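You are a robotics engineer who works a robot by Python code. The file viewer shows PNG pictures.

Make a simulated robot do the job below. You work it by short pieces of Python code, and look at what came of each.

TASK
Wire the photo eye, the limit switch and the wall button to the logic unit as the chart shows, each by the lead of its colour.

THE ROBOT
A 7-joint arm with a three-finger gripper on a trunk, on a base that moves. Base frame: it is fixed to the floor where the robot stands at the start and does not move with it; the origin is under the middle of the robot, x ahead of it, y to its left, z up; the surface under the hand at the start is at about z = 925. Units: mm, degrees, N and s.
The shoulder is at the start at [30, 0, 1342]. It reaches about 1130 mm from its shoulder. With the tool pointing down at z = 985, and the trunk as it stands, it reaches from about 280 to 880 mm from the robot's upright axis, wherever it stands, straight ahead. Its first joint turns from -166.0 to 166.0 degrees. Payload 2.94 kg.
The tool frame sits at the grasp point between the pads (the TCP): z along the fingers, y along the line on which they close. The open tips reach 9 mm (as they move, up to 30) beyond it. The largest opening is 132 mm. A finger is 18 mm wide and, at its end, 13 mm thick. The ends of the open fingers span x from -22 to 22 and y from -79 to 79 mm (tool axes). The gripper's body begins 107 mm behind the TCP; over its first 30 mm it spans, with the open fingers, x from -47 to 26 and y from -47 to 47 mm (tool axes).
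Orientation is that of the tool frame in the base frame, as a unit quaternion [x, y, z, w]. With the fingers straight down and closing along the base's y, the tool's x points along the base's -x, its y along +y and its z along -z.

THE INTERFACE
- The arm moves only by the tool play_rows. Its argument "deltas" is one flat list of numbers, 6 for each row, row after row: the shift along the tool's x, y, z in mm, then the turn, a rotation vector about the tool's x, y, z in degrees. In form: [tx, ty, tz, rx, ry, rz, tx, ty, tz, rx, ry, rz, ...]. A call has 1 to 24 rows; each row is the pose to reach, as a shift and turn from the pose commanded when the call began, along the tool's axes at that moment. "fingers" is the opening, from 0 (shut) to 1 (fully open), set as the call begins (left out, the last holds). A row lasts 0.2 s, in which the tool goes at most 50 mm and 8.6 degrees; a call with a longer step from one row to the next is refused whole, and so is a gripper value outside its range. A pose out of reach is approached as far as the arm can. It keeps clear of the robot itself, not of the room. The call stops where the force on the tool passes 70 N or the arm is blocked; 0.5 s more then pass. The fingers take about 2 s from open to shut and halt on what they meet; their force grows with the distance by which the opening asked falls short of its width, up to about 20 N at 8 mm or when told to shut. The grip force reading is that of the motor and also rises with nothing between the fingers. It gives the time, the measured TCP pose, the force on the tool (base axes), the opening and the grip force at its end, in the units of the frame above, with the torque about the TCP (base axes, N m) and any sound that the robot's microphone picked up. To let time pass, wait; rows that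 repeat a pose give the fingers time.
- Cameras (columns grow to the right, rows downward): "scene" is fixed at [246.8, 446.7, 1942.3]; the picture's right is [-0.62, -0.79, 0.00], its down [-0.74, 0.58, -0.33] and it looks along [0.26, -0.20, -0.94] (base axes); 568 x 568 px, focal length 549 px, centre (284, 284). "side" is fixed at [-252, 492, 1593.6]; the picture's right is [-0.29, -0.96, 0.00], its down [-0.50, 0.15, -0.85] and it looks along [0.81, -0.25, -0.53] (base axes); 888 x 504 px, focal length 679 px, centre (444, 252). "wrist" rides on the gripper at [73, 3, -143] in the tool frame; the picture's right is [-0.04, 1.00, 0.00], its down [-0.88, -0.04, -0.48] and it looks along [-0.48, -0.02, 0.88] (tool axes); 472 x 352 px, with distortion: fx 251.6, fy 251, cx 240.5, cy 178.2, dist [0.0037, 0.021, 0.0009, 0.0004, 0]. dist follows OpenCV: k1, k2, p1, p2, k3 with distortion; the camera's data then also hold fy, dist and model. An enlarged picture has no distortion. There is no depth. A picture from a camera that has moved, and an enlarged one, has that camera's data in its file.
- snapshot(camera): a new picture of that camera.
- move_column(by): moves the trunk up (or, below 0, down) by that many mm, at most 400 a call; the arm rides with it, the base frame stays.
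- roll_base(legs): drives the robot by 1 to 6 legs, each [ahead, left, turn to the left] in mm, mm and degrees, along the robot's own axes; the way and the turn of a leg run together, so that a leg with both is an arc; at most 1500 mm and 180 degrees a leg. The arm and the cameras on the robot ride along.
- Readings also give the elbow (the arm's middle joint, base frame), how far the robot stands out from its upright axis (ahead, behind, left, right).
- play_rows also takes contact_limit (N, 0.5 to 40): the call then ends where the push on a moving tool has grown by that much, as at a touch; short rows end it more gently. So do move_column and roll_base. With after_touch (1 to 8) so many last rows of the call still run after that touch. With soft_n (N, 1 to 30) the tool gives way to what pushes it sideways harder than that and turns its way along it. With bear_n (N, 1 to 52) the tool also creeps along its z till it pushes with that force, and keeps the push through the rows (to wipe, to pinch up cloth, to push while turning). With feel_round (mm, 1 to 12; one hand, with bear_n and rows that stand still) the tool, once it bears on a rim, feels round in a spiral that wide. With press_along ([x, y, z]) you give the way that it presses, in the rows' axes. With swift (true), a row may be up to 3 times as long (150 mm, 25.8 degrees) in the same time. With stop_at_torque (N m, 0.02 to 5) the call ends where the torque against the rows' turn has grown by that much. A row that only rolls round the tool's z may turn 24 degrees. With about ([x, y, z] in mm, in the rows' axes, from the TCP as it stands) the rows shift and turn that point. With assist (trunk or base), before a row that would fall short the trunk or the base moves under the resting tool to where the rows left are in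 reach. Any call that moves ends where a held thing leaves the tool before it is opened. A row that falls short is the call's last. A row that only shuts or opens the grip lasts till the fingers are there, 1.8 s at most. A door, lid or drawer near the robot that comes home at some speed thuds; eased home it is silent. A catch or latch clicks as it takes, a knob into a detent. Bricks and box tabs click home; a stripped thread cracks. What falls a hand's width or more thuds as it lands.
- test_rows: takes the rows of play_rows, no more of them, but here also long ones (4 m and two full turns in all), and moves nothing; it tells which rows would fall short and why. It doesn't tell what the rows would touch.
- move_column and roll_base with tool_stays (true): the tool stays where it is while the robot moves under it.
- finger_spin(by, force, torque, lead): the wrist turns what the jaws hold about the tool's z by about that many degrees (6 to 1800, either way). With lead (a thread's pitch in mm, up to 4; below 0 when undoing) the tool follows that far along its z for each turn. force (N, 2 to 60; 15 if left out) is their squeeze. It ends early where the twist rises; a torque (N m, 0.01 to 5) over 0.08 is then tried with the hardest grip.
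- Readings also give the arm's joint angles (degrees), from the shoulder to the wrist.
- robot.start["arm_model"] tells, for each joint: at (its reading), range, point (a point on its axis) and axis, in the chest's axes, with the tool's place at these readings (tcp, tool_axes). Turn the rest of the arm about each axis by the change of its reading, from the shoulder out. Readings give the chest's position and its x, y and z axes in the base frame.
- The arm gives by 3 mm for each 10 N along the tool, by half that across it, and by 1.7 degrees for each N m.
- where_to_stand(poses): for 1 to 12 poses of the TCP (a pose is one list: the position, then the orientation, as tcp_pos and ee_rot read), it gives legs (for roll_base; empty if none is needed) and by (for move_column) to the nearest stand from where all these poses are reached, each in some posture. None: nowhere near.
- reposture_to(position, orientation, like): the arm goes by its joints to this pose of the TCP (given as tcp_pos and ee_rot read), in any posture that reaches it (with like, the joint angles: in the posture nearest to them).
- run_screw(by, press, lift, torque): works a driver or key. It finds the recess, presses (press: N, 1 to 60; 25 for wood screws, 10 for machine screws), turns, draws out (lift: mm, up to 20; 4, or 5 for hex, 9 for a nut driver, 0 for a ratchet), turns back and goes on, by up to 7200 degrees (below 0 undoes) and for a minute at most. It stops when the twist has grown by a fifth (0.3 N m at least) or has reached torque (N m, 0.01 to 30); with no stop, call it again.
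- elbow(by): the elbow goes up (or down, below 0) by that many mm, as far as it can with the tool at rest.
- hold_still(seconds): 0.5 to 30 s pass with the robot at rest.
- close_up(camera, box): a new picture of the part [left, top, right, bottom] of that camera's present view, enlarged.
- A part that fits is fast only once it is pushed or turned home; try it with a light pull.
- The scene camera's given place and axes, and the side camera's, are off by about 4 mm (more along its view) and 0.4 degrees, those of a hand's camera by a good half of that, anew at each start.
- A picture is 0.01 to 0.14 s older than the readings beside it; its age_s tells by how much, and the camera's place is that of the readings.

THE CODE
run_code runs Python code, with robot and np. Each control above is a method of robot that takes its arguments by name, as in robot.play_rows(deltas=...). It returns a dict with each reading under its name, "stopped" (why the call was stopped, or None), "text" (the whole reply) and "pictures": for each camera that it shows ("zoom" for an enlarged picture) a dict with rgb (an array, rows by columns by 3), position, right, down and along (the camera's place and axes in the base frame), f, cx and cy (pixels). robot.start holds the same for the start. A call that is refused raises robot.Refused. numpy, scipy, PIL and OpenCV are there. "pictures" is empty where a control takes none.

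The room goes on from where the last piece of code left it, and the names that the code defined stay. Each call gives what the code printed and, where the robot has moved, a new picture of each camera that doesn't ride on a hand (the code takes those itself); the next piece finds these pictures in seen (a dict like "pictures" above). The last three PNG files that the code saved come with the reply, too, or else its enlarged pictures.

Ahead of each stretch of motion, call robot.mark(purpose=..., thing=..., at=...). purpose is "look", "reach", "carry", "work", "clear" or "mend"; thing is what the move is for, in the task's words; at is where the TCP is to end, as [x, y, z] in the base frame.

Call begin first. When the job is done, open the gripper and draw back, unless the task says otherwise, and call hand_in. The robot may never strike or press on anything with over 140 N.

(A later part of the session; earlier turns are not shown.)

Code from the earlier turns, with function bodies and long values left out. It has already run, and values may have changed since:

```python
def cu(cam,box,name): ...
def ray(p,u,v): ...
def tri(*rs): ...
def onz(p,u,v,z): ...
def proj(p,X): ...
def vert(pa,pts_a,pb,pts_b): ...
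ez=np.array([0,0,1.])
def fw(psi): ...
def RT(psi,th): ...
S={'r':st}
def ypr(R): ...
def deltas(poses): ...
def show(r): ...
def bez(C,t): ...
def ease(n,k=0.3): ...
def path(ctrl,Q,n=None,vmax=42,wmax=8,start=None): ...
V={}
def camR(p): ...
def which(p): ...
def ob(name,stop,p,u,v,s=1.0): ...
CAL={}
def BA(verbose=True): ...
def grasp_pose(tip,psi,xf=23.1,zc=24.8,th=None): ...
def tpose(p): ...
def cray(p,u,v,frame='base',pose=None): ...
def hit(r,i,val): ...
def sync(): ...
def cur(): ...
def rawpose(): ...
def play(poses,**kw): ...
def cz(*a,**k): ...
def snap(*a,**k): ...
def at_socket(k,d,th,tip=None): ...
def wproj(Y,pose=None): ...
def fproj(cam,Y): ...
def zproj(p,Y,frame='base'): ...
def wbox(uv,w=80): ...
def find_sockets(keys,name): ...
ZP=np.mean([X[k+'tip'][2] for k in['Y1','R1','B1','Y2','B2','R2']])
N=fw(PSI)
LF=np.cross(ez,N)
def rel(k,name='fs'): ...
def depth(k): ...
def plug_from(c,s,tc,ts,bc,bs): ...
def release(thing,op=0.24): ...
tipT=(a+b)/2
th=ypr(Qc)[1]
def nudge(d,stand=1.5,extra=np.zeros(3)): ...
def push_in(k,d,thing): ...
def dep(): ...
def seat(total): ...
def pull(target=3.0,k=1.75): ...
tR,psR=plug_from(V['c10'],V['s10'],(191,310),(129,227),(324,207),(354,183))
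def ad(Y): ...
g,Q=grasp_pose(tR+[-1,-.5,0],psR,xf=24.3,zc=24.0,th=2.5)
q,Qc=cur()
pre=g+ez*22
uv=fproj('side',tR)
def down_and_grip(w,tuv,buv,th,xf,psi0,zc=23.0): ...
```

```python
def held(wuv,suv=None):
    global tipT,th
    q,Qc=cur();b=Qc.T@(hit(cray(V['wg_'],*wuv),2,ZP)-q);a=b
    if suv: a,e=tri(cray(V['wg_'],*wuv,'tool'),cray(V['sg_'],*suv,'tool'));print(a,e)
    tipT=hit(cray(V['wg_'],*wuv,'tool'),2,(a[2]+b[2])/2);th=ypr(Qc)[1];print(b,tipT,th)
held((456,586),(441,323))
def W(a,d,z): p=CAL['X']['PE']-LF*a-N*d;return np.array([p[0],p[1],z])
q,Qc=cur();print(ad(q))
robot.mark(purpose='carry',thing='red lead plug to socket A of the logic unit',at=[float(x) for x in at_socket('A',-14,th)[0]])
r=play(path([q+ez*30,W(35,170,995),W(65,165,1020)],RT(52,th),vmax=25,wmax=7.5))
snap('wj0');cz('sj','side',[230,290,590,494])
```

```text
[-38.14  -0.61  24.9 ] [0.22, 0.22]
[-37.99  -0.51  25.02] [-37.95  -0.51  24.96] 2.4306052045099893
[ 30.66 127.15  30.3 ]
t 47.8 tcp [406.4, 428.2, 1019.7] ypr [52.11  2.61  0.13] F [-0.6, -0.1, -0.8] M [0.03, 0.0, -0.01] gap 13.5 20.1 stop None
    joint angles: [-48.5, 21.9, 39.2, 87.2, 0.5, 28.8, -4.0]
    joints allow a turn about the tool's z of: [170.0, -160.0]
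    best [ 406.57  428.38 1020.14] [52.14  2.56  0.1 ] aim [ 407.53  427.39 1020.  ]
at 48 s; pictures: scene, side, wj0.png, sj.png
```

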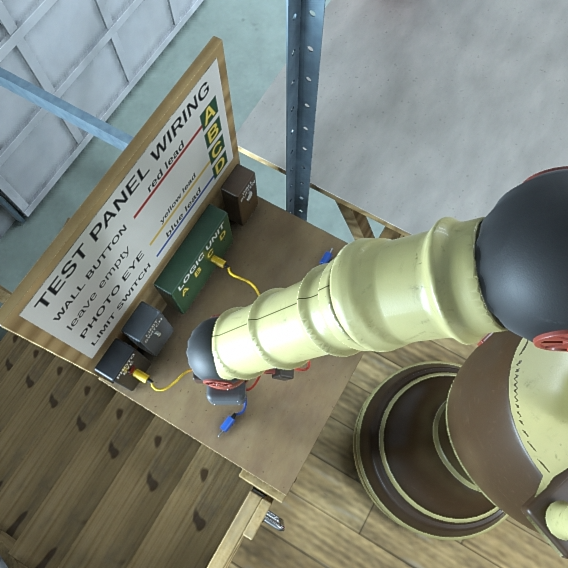

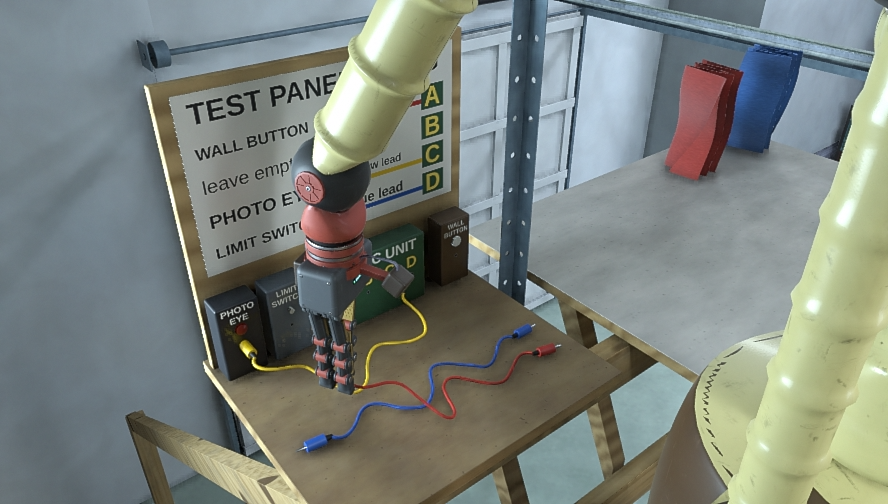

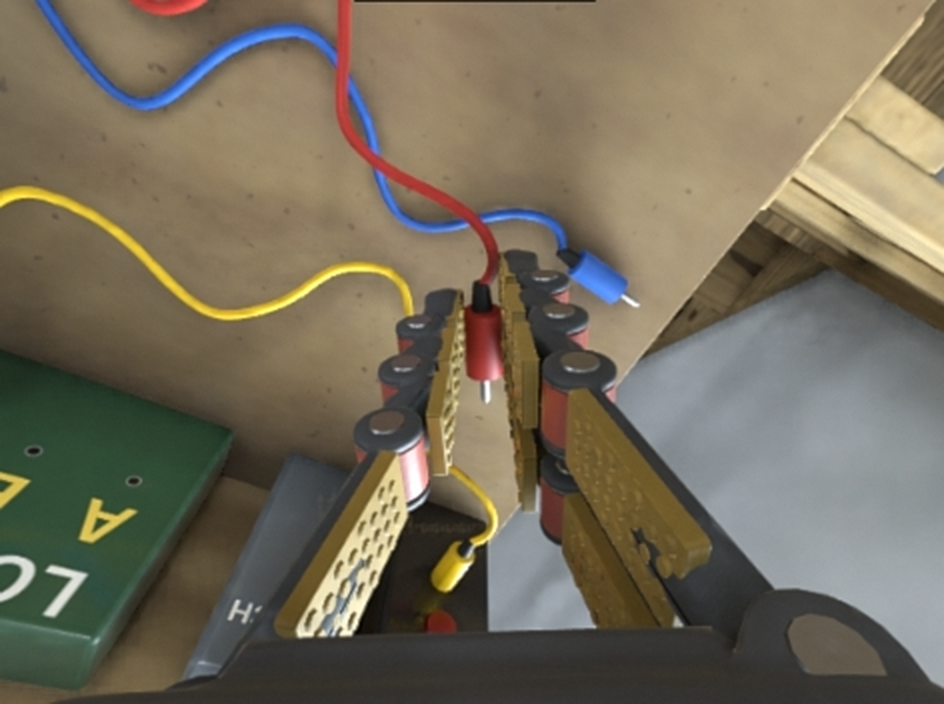

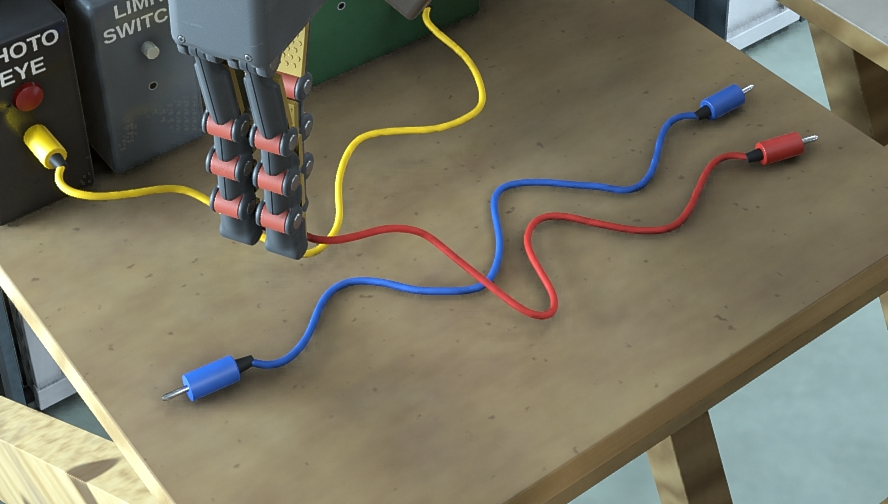

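```python
q,Qc=cur();e_,Q=at_socket('A',7,th)
r=play(path([W(120,140,1020),e_-N*40+ez*1,e_+ez*.7],Q,vmax=30,wmax=7.5))
d=rel('A');cz('wk','wrist',[180,120,310,217],2)
```

```text
t 49.9 tcp [552.8, 379.0, 1003.6] ypr [21.56  2.43 -0.11] F [-0.2, -0.3, -0.2] M [-0.05, 0.01, 0.01] gap 13.5 19.9 stop None
    joint angles: [-36.2, 32.7, 34.7, 75.2, -1.2, 34.8, 15.6]
    joints allow a turn about the tool's z of: [150.0, -180.0]
    best [ 552.64  378.89 1003.79] [21.53  2.4  -0.16] aim [ 554.32  378.98 1003.57]
by pose: ahead,left,up [ 8.61 -0.53 -0.9 ]
  seen-model D [ 0.09 -1.01  0.9 ]
  seen-model A [ 0.52 -0.86  0.43]
  seen-model LS [ 0.7  -0.61  0.23]
by sight: ahead,left,up [ 8.78 -1.43 -0.06]
at 50 s; pictures: scene, side, fs.png, wk.png
```

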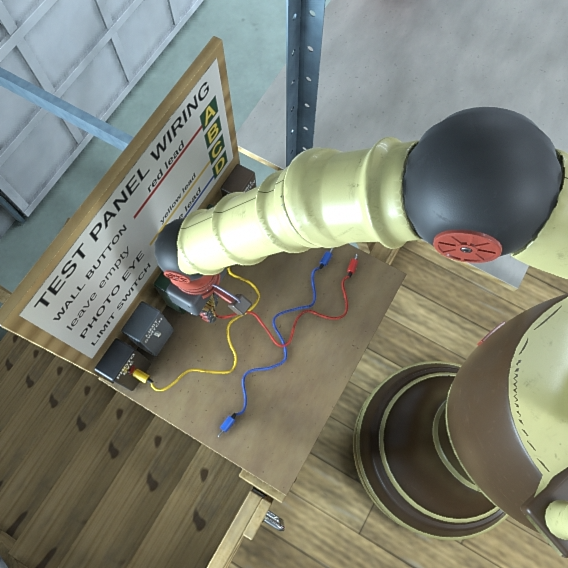

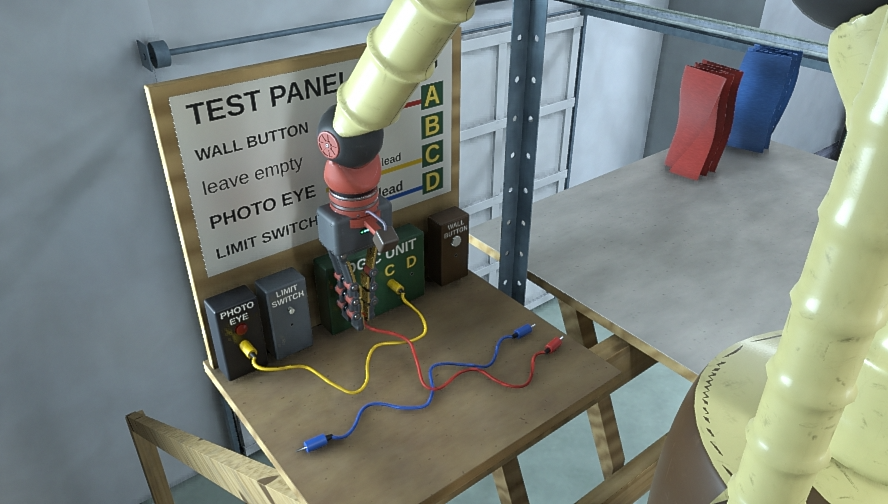

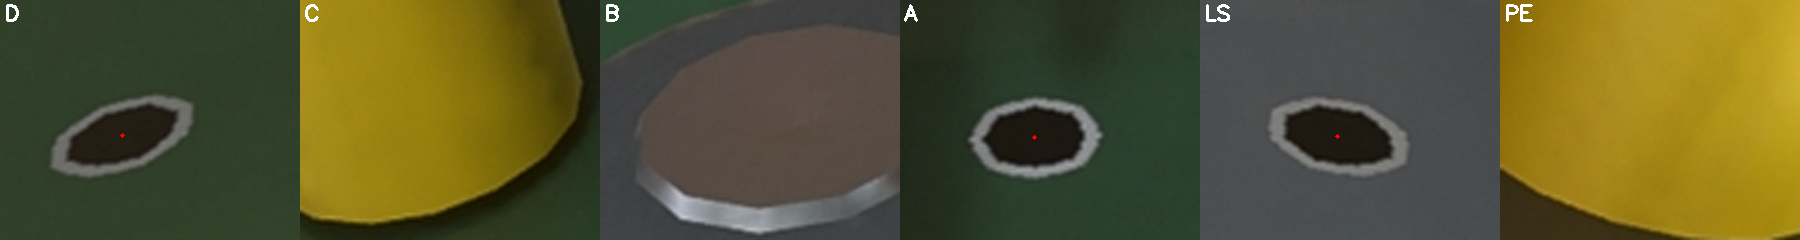

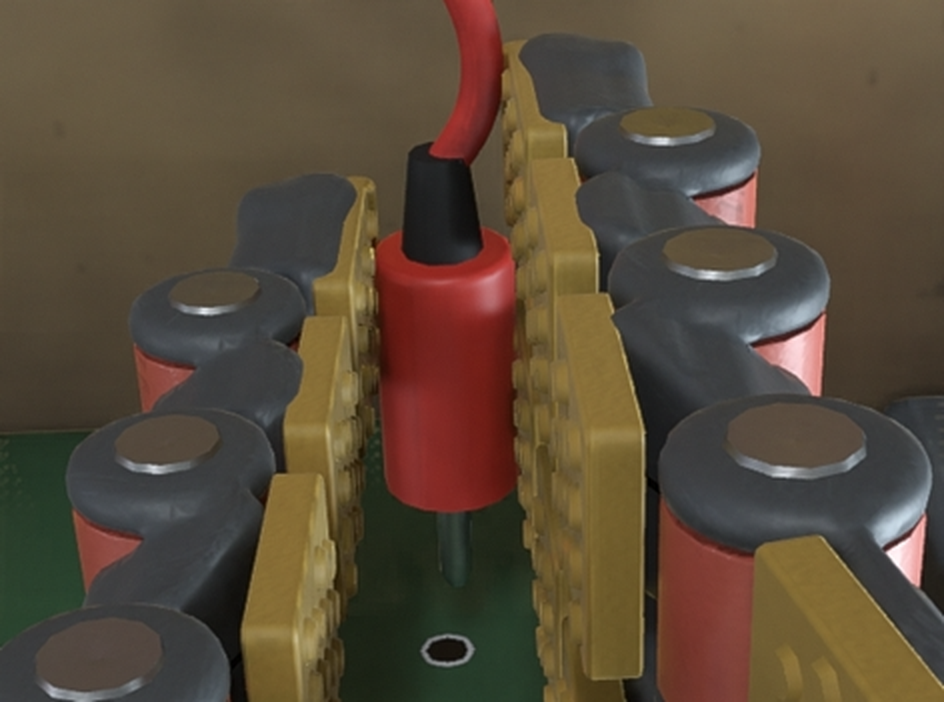

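```python
r=nudge(d,stand=2)
d=rel('A');cz('we','wrist',[205,160,285,220],2)
```

```text
t 50.9 tcp [561.1, 381.0, 1000.4] ypr [21.56  2.43 -0.11] F [0.8, -0.7, -0.6] M [-0.02, -0.02, 0.0] gap 13.5 20.0 stop None
    joint angles: [-35.9, 33.6, 34.2, 74.2, -1.1, 35.4, 15.2]
    joints allow a turn about the tool's z of: [150.0, -180.0]
    best [ 560.7   380.78 1001.41] [21.57  2.36 -0.09] aim [ 559.47  380.03 1003.72]
by pose: ahead,left,up [0.43 0.6  1.5 ]
  seen-model D [-0.26  0.36 -0.48]
  seen-model LS [-0.28 -0.32 -0.37]
by sight: ahead,left,up [0.46 0.59 0.71]
at 51 s; pictures: scene, side, fs.png, we.png
```

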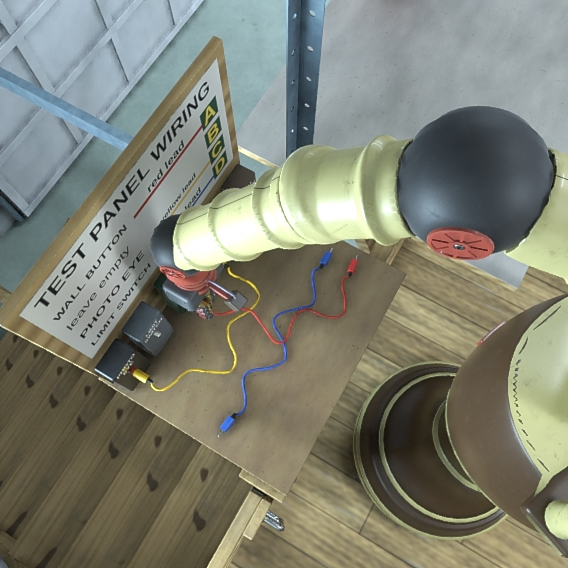

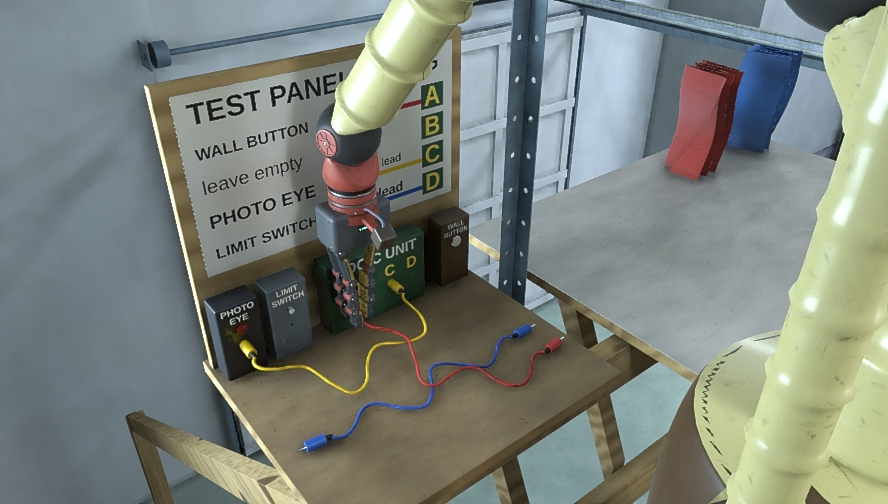

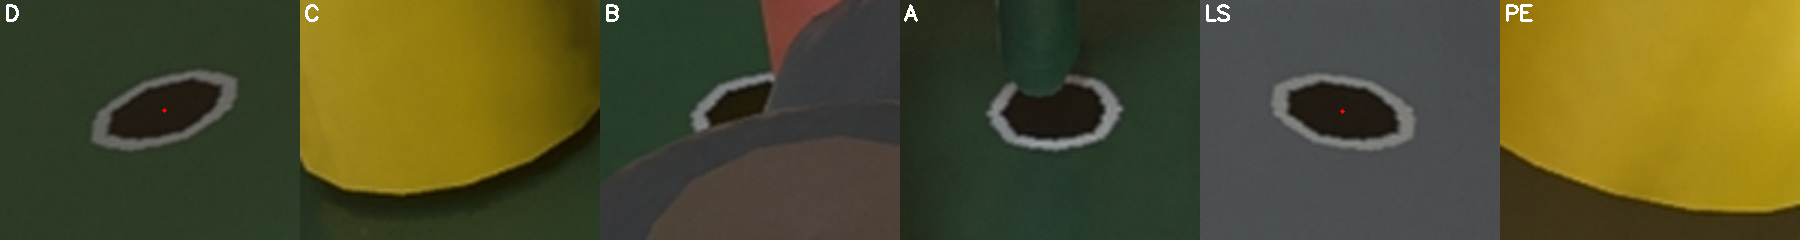

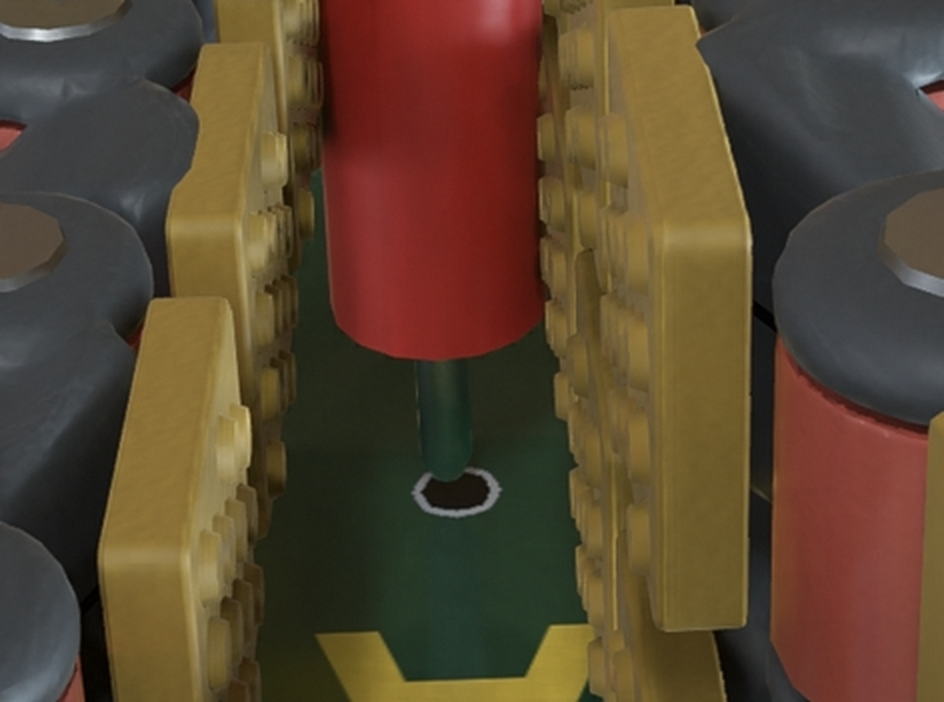

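```python
def insert(k,d,thing):
    q,Qc=cur();lat=d-N*(d@N);a=d@N
    robot.mark(purpose='work',thing=thing,at=[float(x) for x in q+d+N*13.8])
    S['ref']=q+Qc@tipT+d
    r=play([(q+lat+N*max(0.2,a+s_),Qc) for s_ in [-0.5,0.7,2,3.7,5.5]],contact_limit=7);dd=dep()
    if dd<3.2: print('not entered');return False
    tot=14.5 if not r['stopped'] else 20-dd
    q,Qc=cur();r=play([(q+N*tot*s_,Qc) for s_ in [.14,.28,.42,.56,.69,.81,.92,1]],contact_limit=22);dd=dep()
    if 'snap' not in r['text']: print('no snap yet');return False
    pull(k=2.0);return True
ok=insert('A',d,'red lead plug into socket A of the logic unit')
cz('wl','wrist',[180,140,310,237],2);cz('c11','scene',[180,375,275,470]);cz('s11','side',[260,395,408,479])
```

```text
t 52.2 tcp [565.4, 383.1, 1002.6] ypr [21.67  2.18 -0.18] F [-3.7, -0.3, 0.2] M [0.01, 0.03, 0.01] gap 13.5 19.9 stop None
    joint angles: [-35.7, 34.7, 33.6, 73.0, -0.9, 36.3, 14.8]
    joints allow a turn about the tool's z of: [150.0, -180.0]
    best [ 565.48  382.84 1002.39] [21.73  2.18 -0.14] aim [ 566.03  383.51 1002.12]
depth,left,up [ 4.67 -0.33  0.14]
t 54.0 tcp [575.6, 387.2, 1002.2] ypr [21.67  1.73 -0.1 ] F [-9.2, -3.5, 0.6] M [-0.07, 0.17, -0.02] gap 14.0 20.4 stop None
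    joint angles: [-35.5, 36.5, 32.5, 70.9, -0.8, 38.1, 14.5]
    joints allow a turn about the tool's z of: [150.0, -180.0]
    heard: snap
    best [ 574.89  387.26 1002.44] [21.66  1.74 -0.13] aim [ 578.98  388.14 1002.39]
depth,left,up [14.86  0.3  -0.11]
t 55.1 tcp [575.4, 387.0, 1001.9] ypr [21.68  2.34  0.02] F [0.2, 2.0, -1.1] M [0.06, 0.05, 0.1] gap 14.0 19.7 stop None
    joint angles: [-35.5, 35.6, 33.0, 71.8, -0.8, 36.9, 14.4]
    joints allow a turn about the tool's z of: [150.0, -180.0]
    best [ 574.5   386.46 1002.67] [21.75  2.31  0.03] aim [ 568.91  384.91 1002.44]
depth,left,up [14.44 -0.17  0.51]
at 55 s; pictures: scene, side, wl.png, c11.png, s11.png
```

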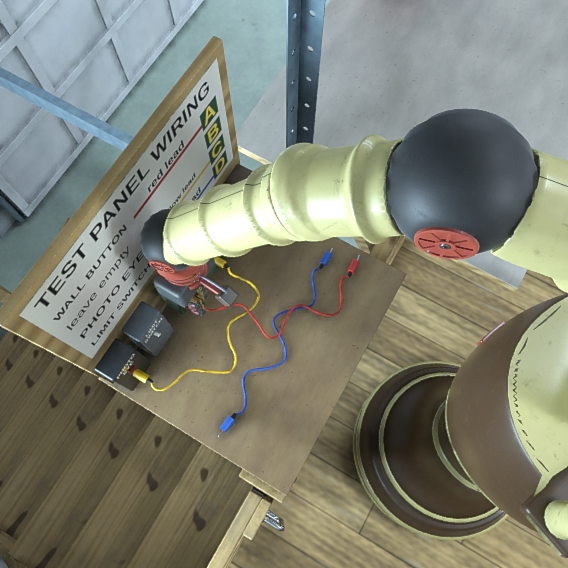

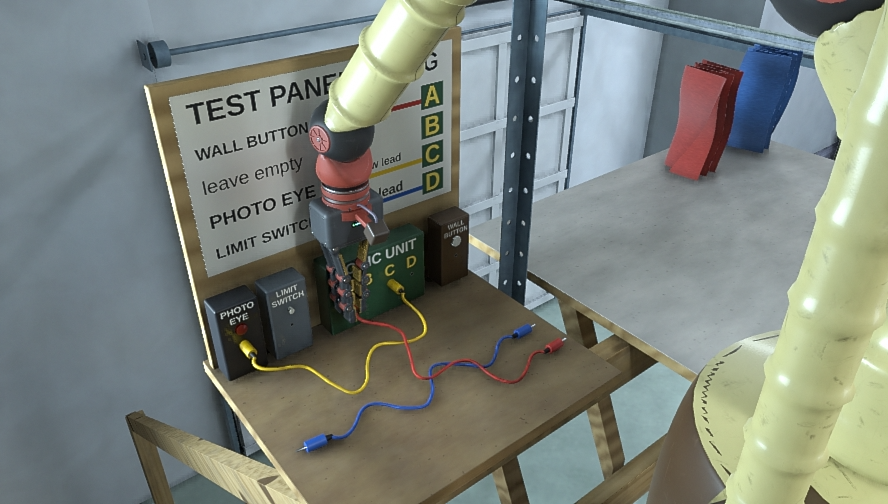

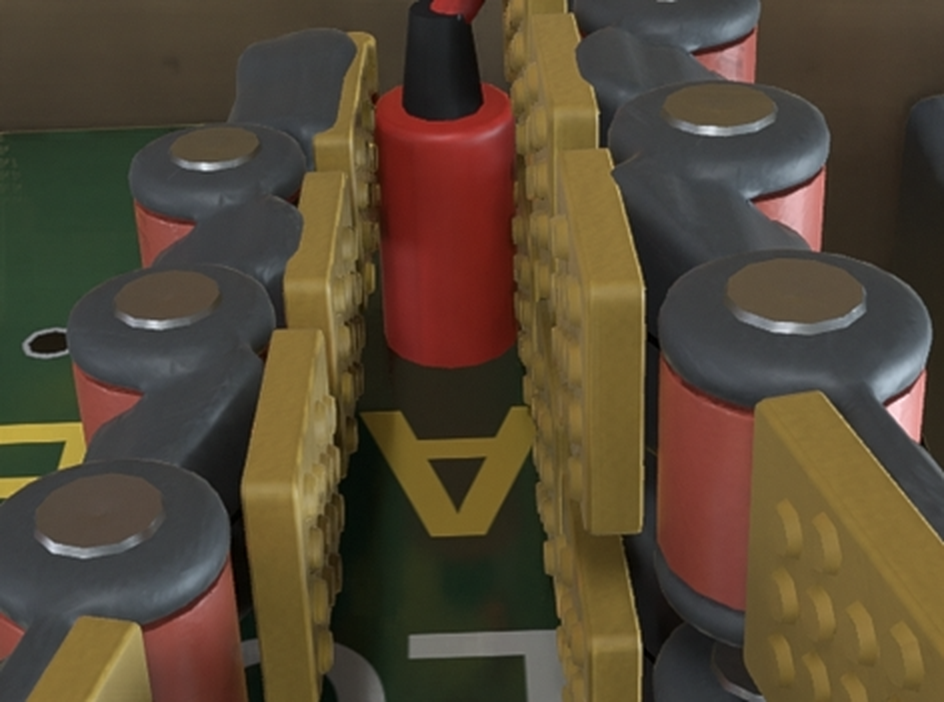

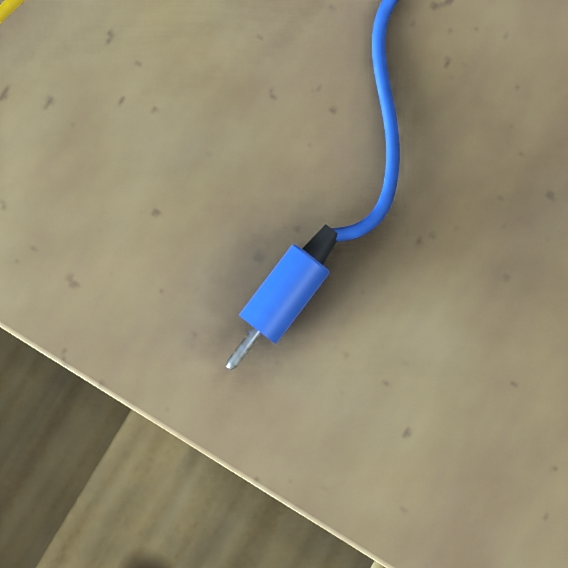

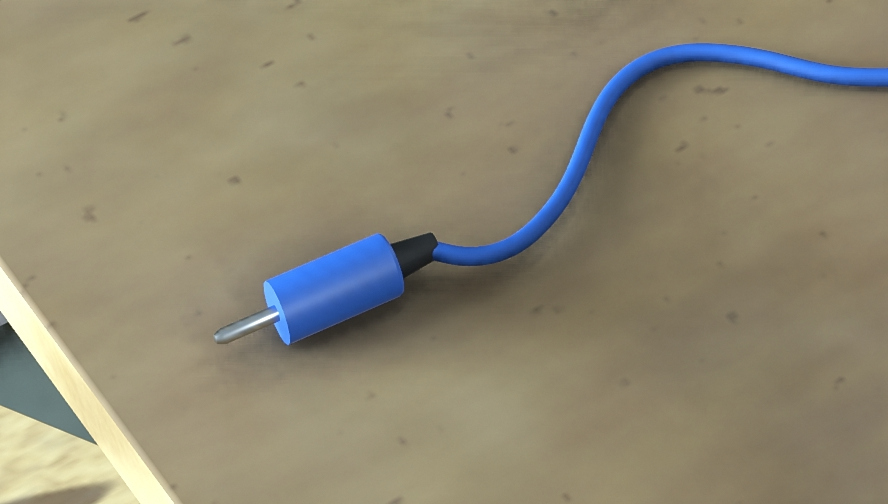

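```python
q,Qc=cur();r=play([(q-N*1.6,Qc)]*2);dd=dep()
tB,psB=plug_from(V['c11'],V['s11'],(228,368),(215,340),(332,229),(435,246))
def go_to_plug(t,ps,th_,thing,ctrl=None,name='wi'):
    g,Q=grasp_pose(t,ps,xf=24.3,zc=24.0,th=th_)
    robot.mark(purpose='reach',thing=thing,at=[float(x) for x in g])
    q,Qc=cur();pre=g+ez*22
    r=play(path((ctrl or [q+ez*25-N*35,pre+ez*75])+[pre],Q,vmax=38))
    snap('wi0');cz('wi','wrist',[180,110,310,207],2);uv=fproj('side',t);cz('si','side',[uv[0]-111,uv[1]-95,uv[0]+111,uv[1]+31])
if dd>13:
    r=release('red lead plug in socket A')
    go_to_plug(tB+[-1,-.5,0],psB,3.5,'left plug of the blue lead')
```

```text
t 55.6 tcp [575.4, 387.0, 1001.8] ypr [21.68  2.34  0.02] F [4.6, 4.1, -5.1] M [0.05, 0.05, 0.09] gap 14.0 19.6 stop None
    joint angles: [-35.5, 35.3, 33.2, 72.1, -0.9, 36.6, 14.5]
    joints allow a turn about the tool's z of: [150.0, -180.0]
    best [ 574.44  386.43 1002.6 ] [21.75  2.35  0.04] aim [ 573.01  385.88 1002.67]
depth,left,up [14.38 -0.18  0.46]
tip [366.28 501.14 931.25] [0.16, 0.16] back [379.51 453.01 930.54] [0.13, 0.13] psi 105.38003653375858 len 49.91717131049211
t 58.5 tcp [567.2, 383.8, 1031.1] ypr [21.67  2.32 -0.09] F [0.4, -0.3, 0.5] M [0.01, -0.02, 0.0] gap 31.4 0.1 stop None
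    joint angles: [-35.8, 32.1, 32.8, 74.2, -1.1, 38.4, 15.0]
    joints allow a turn about the tool's z of: [150.0, -180.0]
    best [ 566.19  384.1  1031.1 ] [21.67  2.26 -0.13] aim [ 567.92  383.87 1032.6 ]
t 61.7 tcp [375.0, 460.0, 977.6] ypr [105.04   3.35  -0.03] F [0.2, 0.5, -0.1] M [-0.01, -0.01, -0.01] gap 31.4 0.1 stop None
    joint angles: [-51.9, 26.2, 41.0, 83.8, 6.1, 26.7, -58.6]
    joints allow a turn about the tool's z of: [230.0, -110.0]
    best [374.41 459.51 977.95] [105.08   3.36  -0.07] aim [375.82 462.3  977.17]
at 62 s; pictures: scene, side, wi0.png, wi.png, si.png
```

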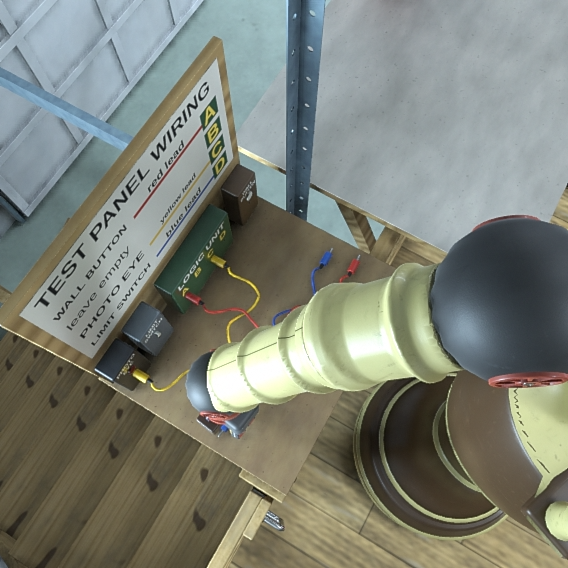

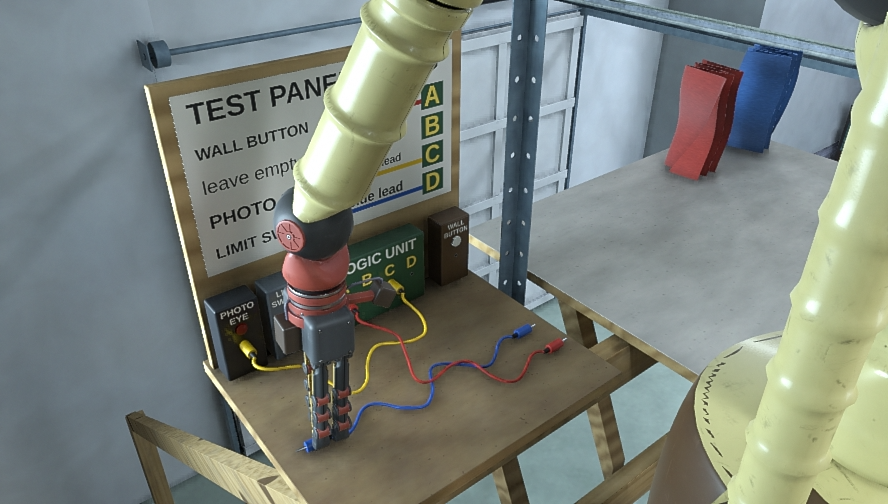

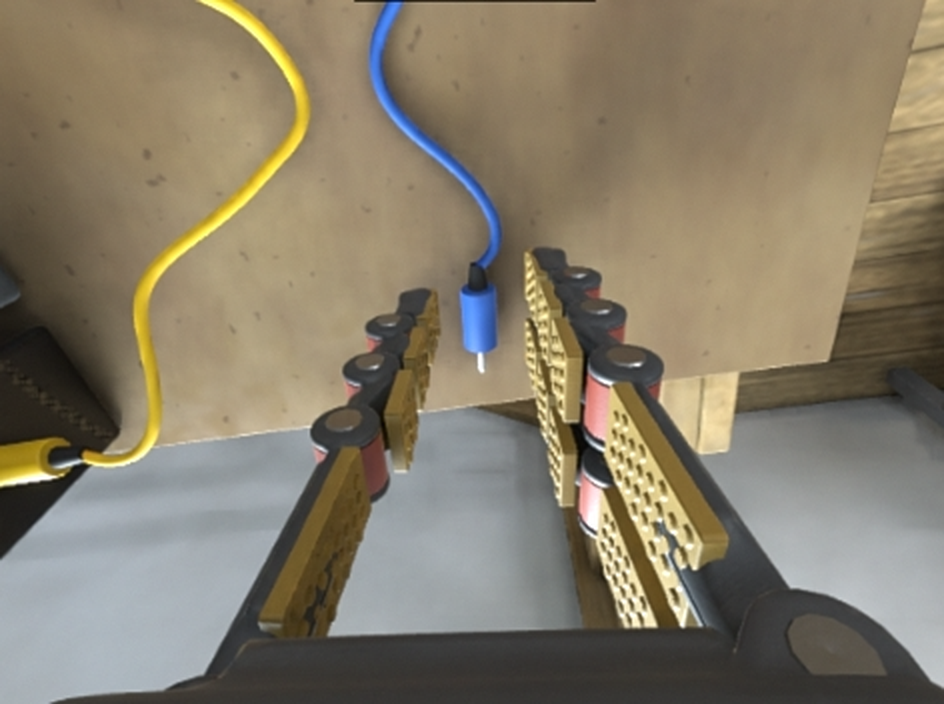

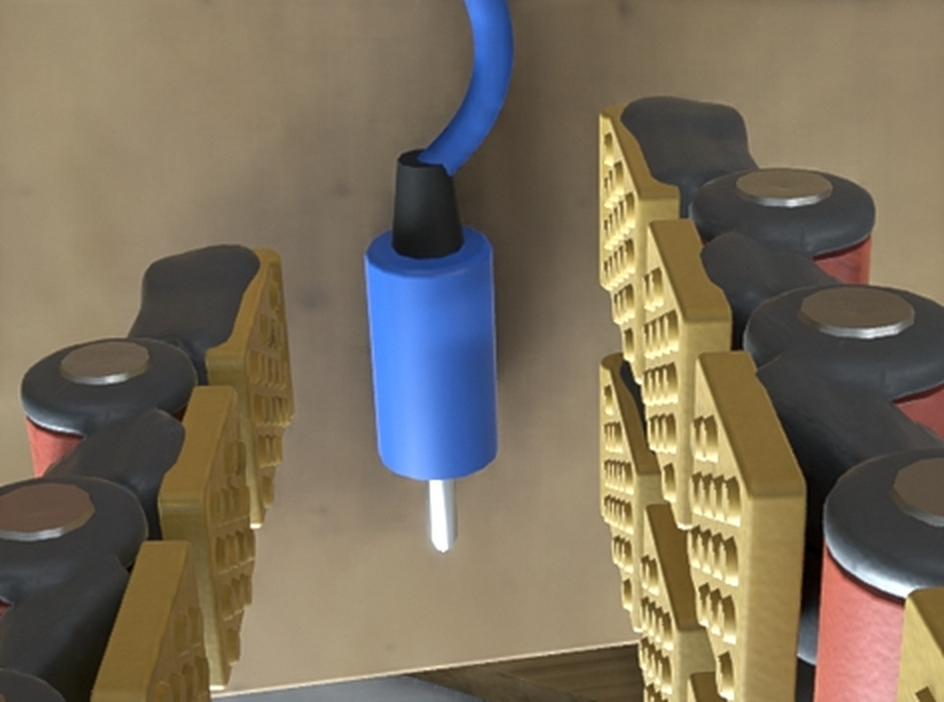

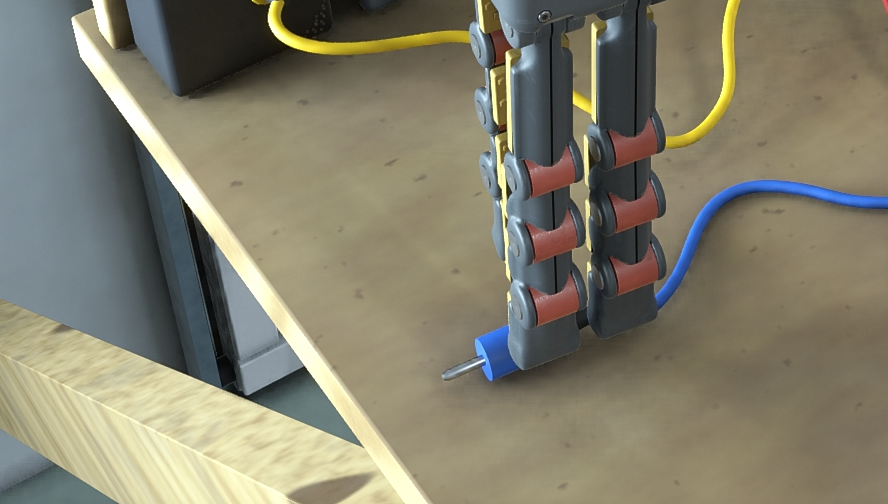

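```python
down_and_grip(V['wi'],(443,549),(423,158),3.5,24.8,psB,zc=23.8)
```

```text
[365.65 499.47 931.21] 104.8078263571231 105.38003653375858 50.092150481955485
t 62.8 tcp [375.4, 461.7, 956.8] ypr [105.46   4.01   0.03] F [-0.4, 0.6, 2.1] M [0.0, 0.02, -0.02] gap 31.4 0.0 stop None
    joint angles: [-51.7, 28.7, 41.7, 82.2, 7.8, 25.0, -60.8]
    joints allow a turn about the tool's z of: [230.0, -110.0]
    best [374.9  461.55 956.64] [105.44   4.04   0.04] aim [376.13 460.61 954.97]
left over [ 1.36 -0.94  1.58]
t 64.6 tcp [377.7, 461.2, 954.7] ypr [105.46   4.1    0.1 ] F [-1.4, 0.1, 3.1] M [0.09, 0.07, 0.06] gap 14.1 19.9 stop None
    mean force: [-1.17, 0.14, 2.42]
    joint angles: [-51.3, 28.9, 41.7, 81.9, 8.2, 25.1, -61.5]
    joints allow a turn about the tool's z of: [230.0, -110.0]
    best [377.44 460.78 954.86] [105.49   4.14   0.13] aim [376.13 460.61 955.44]
at 65 s; pictures: scene, side, wg_.png, sg_.png
```

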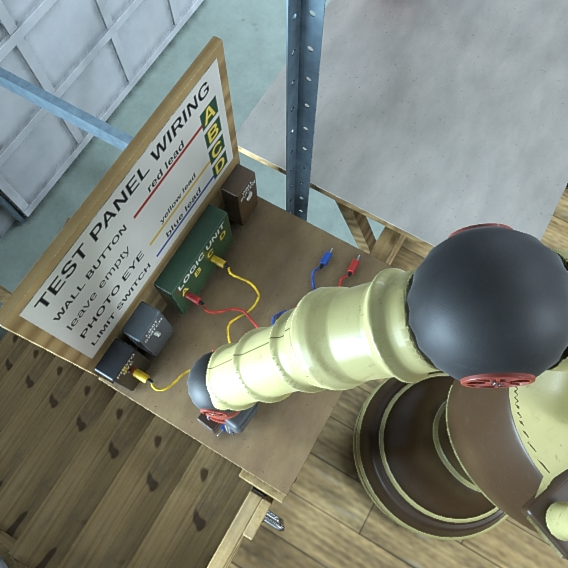

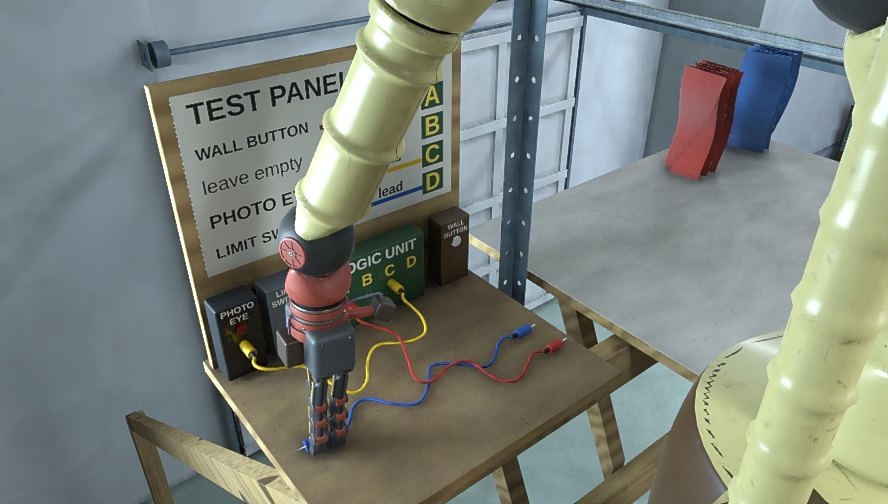

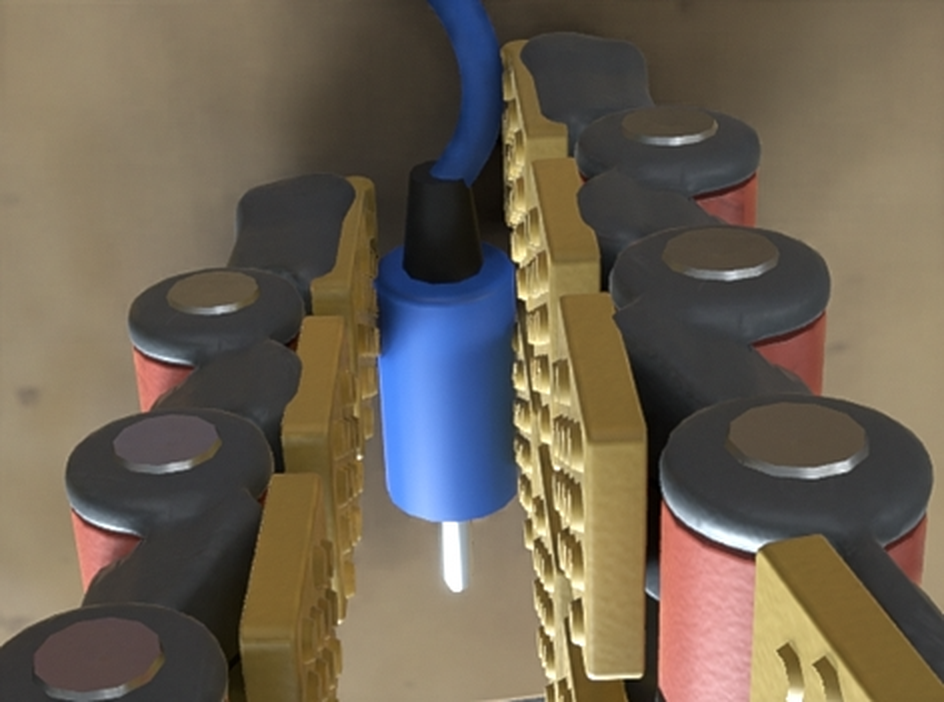

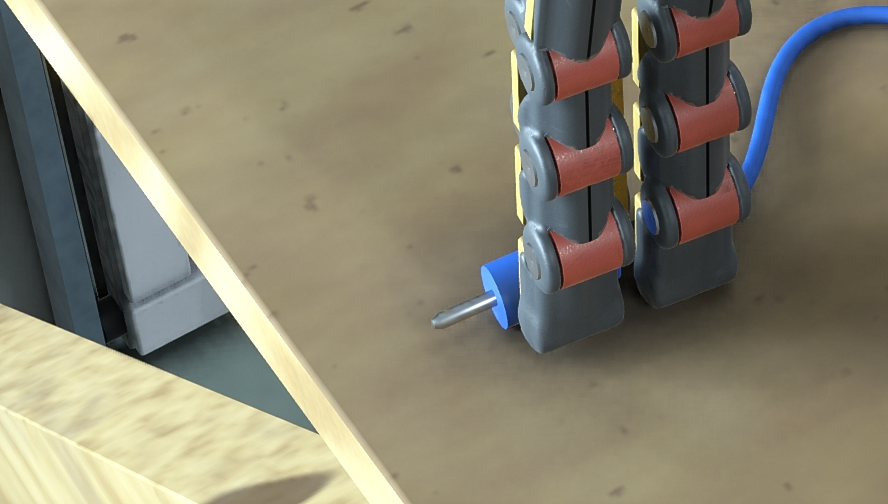

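```python
held((457,590),(432,324))
q,Qc=cur();e_,Q=at_socket('LS',7,th)
robot.mark(purpose='carry',thing='blue lead plug to the limit switch socket',at=[float(x) for x in at_socket('LS',-14,th)[0]])
r=play(path([q+ez*70,W(60,150,1025),e_-N*40+ez*1,e_+ez*.5],Q,vmax=30,wmax=7.5))
d=rel('LS');cz('wk','wrist',[180,120,310,217],2)
```

```text
[-39.95  -0.89  26.29] [0.64, 0.64]
[-39.56  -0.46  26.57] [-39.46  -0.46  26.43] 4.139762546176617
t 67.9 tcp [522.0, 461.7, 1005.0] ypr [21.2   4.44 -0.6 ] F [-0.2, 0.6, -0.6] M [-0.02, 0.02, -0.01] gap 14.1 19.4 stop None
    joint angles: [-44.1, 35.3, 33.2, 71.9, -3.9, 35.5, 25.9]
    joints allow a turn about the tool's z of: [140.0, -190.0]
    best [ 521.04  461.81 1004.66] [21.22  4.39 -0.61] aim [ 519.21  462.12 1003.55]
by pose: ahead,left,up [ 5.31  1.36 -1.8 ]
  seen-model B [-0.73 -0.56 -0.1 ]
  seen-model LS [-0.57 -0.46 -0.44]
by sight: ahead,left,up [ 4.57  0.9  -1.9 ]
at 68 s; pictures: scene, side, fs.png, wk.png
```

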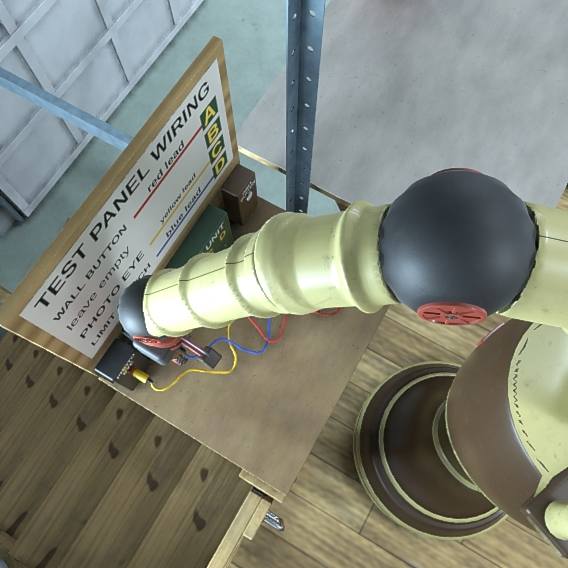

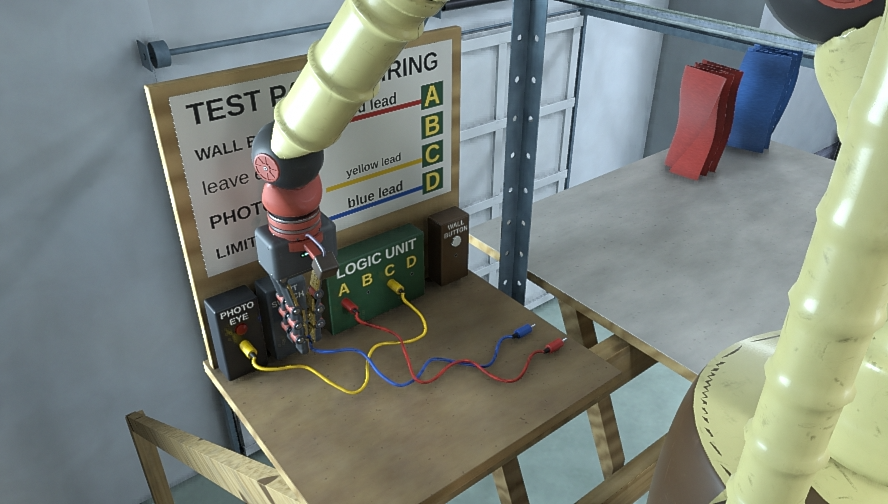

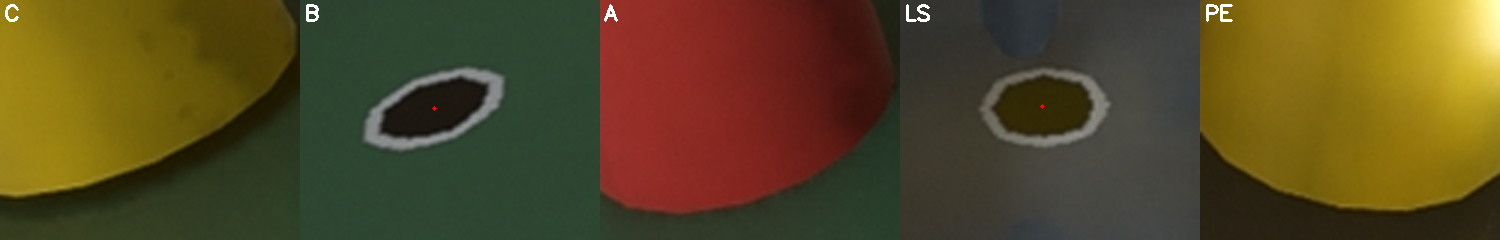

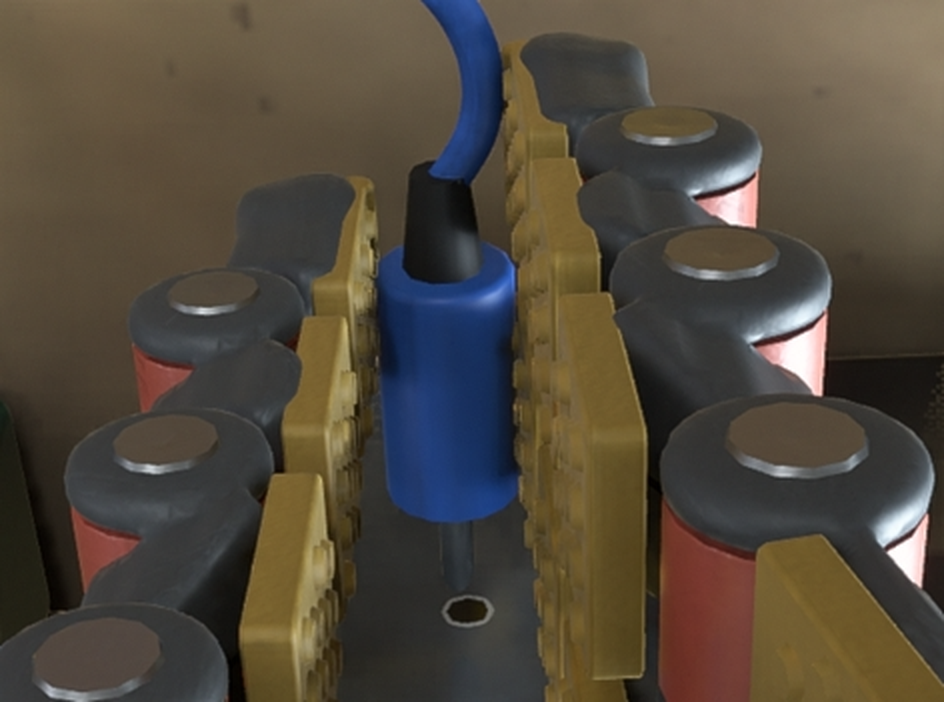

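```python
r=nudge(d,stand=2)
d=rel('LS');cz('we','wrist',[205,160,285,220],2)
```

```text
t 69.0 tcp [523.5, 465.2, 1001.8] ypr [21.31  4.44 -0.6 ] F [-1.4, 0.4, 0.1] M [0.03, -0.02, -0.02] gap 14.1 19.9 stop None
    joint angles: [-44.2, 36.0, 33.0, 71.2, -3.9, 35.7, 26.0]
    joints allow a turn about the tool's z of: [140.0, -190.0]
    best [ 522.83  465.21 1001.84] [21.32  4.43 -0.65] aim [ 523.11  463.58 1002.76]
by pose: ahead,left,up [ 2.39 -1.21  0.99]
  seen-model B [-0.58 -0.46 -0.06]
  seen-model LS [-0.48 -0.65 -0.35]
by sight: ahead,left,up [ 1.93 -1.8   0.75]
at 69 s; pictures: scene, side, fs.png, we.png
```

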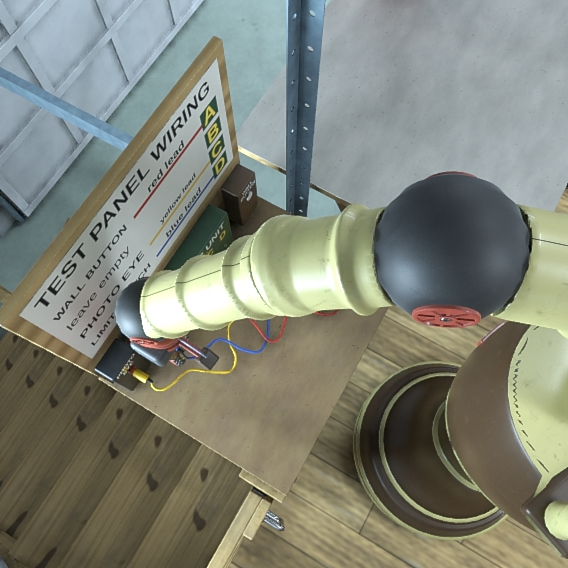

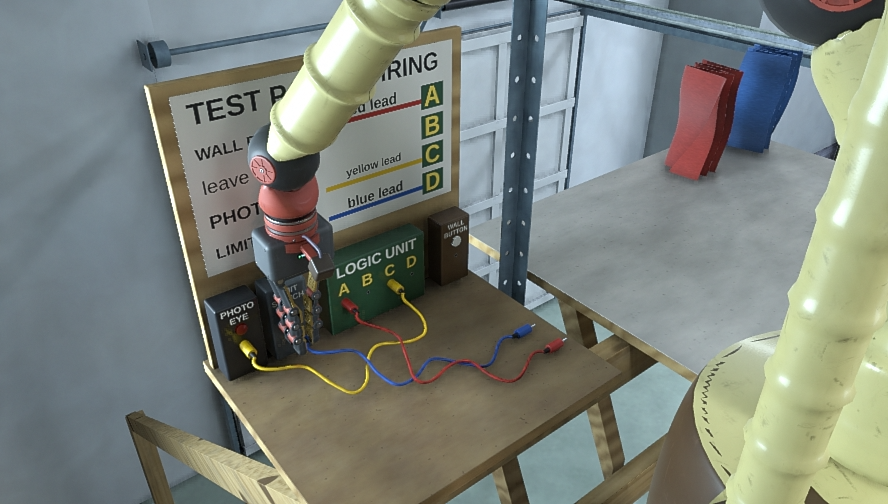

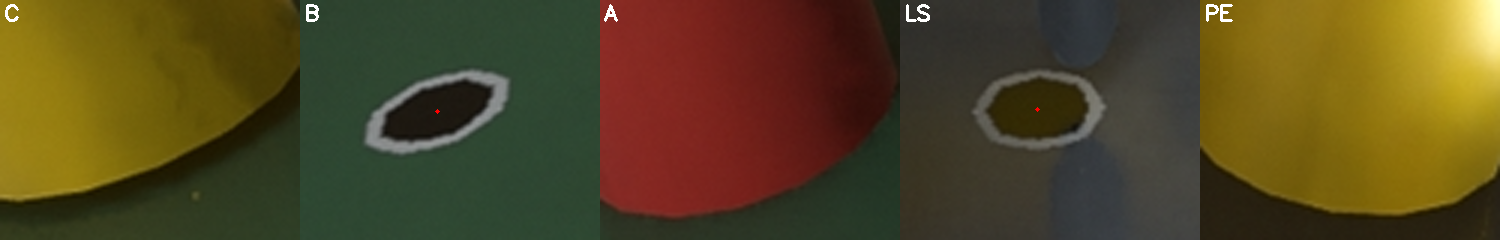

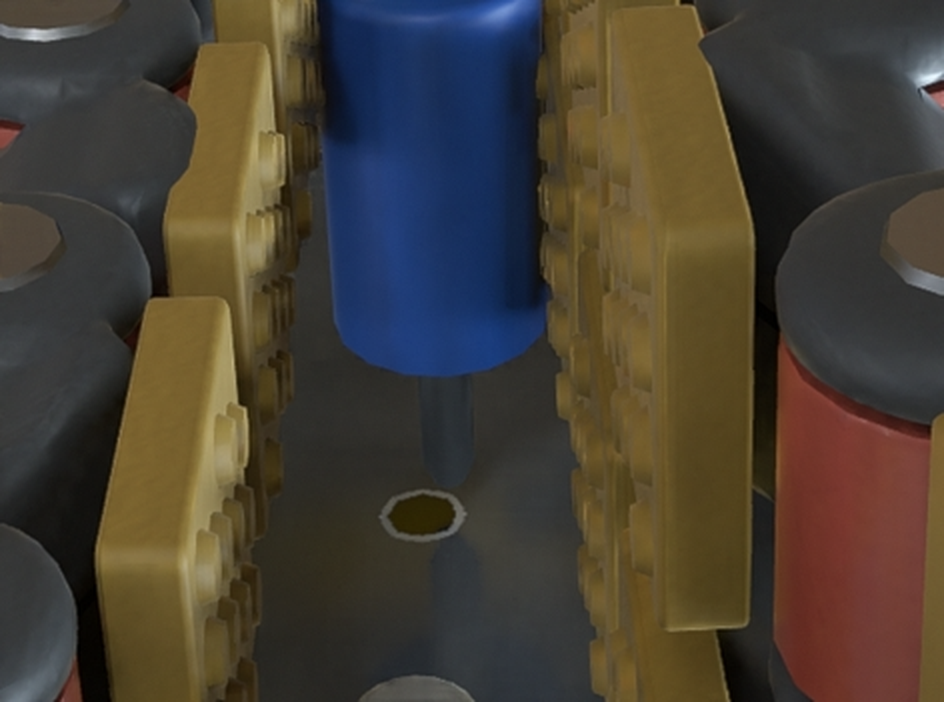

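```python
q,Qc=cur();t=q-LF*1.6+ez*.6+N*1.0
r=play([(t,Qc)]*2,contact_limit=4)
d=rel('LS');cz('we','wrist',[205,160,285,220],2)
```

```text
t 69.6 tcp [523.7, 464.2, 1000.6] ypr [21.31  4.44 -0.6 ] F [0.0, -0.1, 0.1] M [0.02, 0.03, 0.04] gap 14.1 20.0 stop None
    joint angles: [-44.1, 36.1, 32.9, 71.1, -3.8, 35.8, 25.8]
    joints allow a turn about the tool's z of: [140.0, -190.0]
    best [ 523.36  464.7  1001.36] [21.33  4.39 -0.6 ] aim [ 524.34  464.08 1002.44]
by pose: ahead,left,up [ 2.09 -0.57  1.5 ]
  seen-model B [-1.12 -0.33 -0.61]
by sight: ahead,left,up [ 1.08 -0.86  0.96]
at 70 s; pictures: scene, side, fs.png, we.png
```

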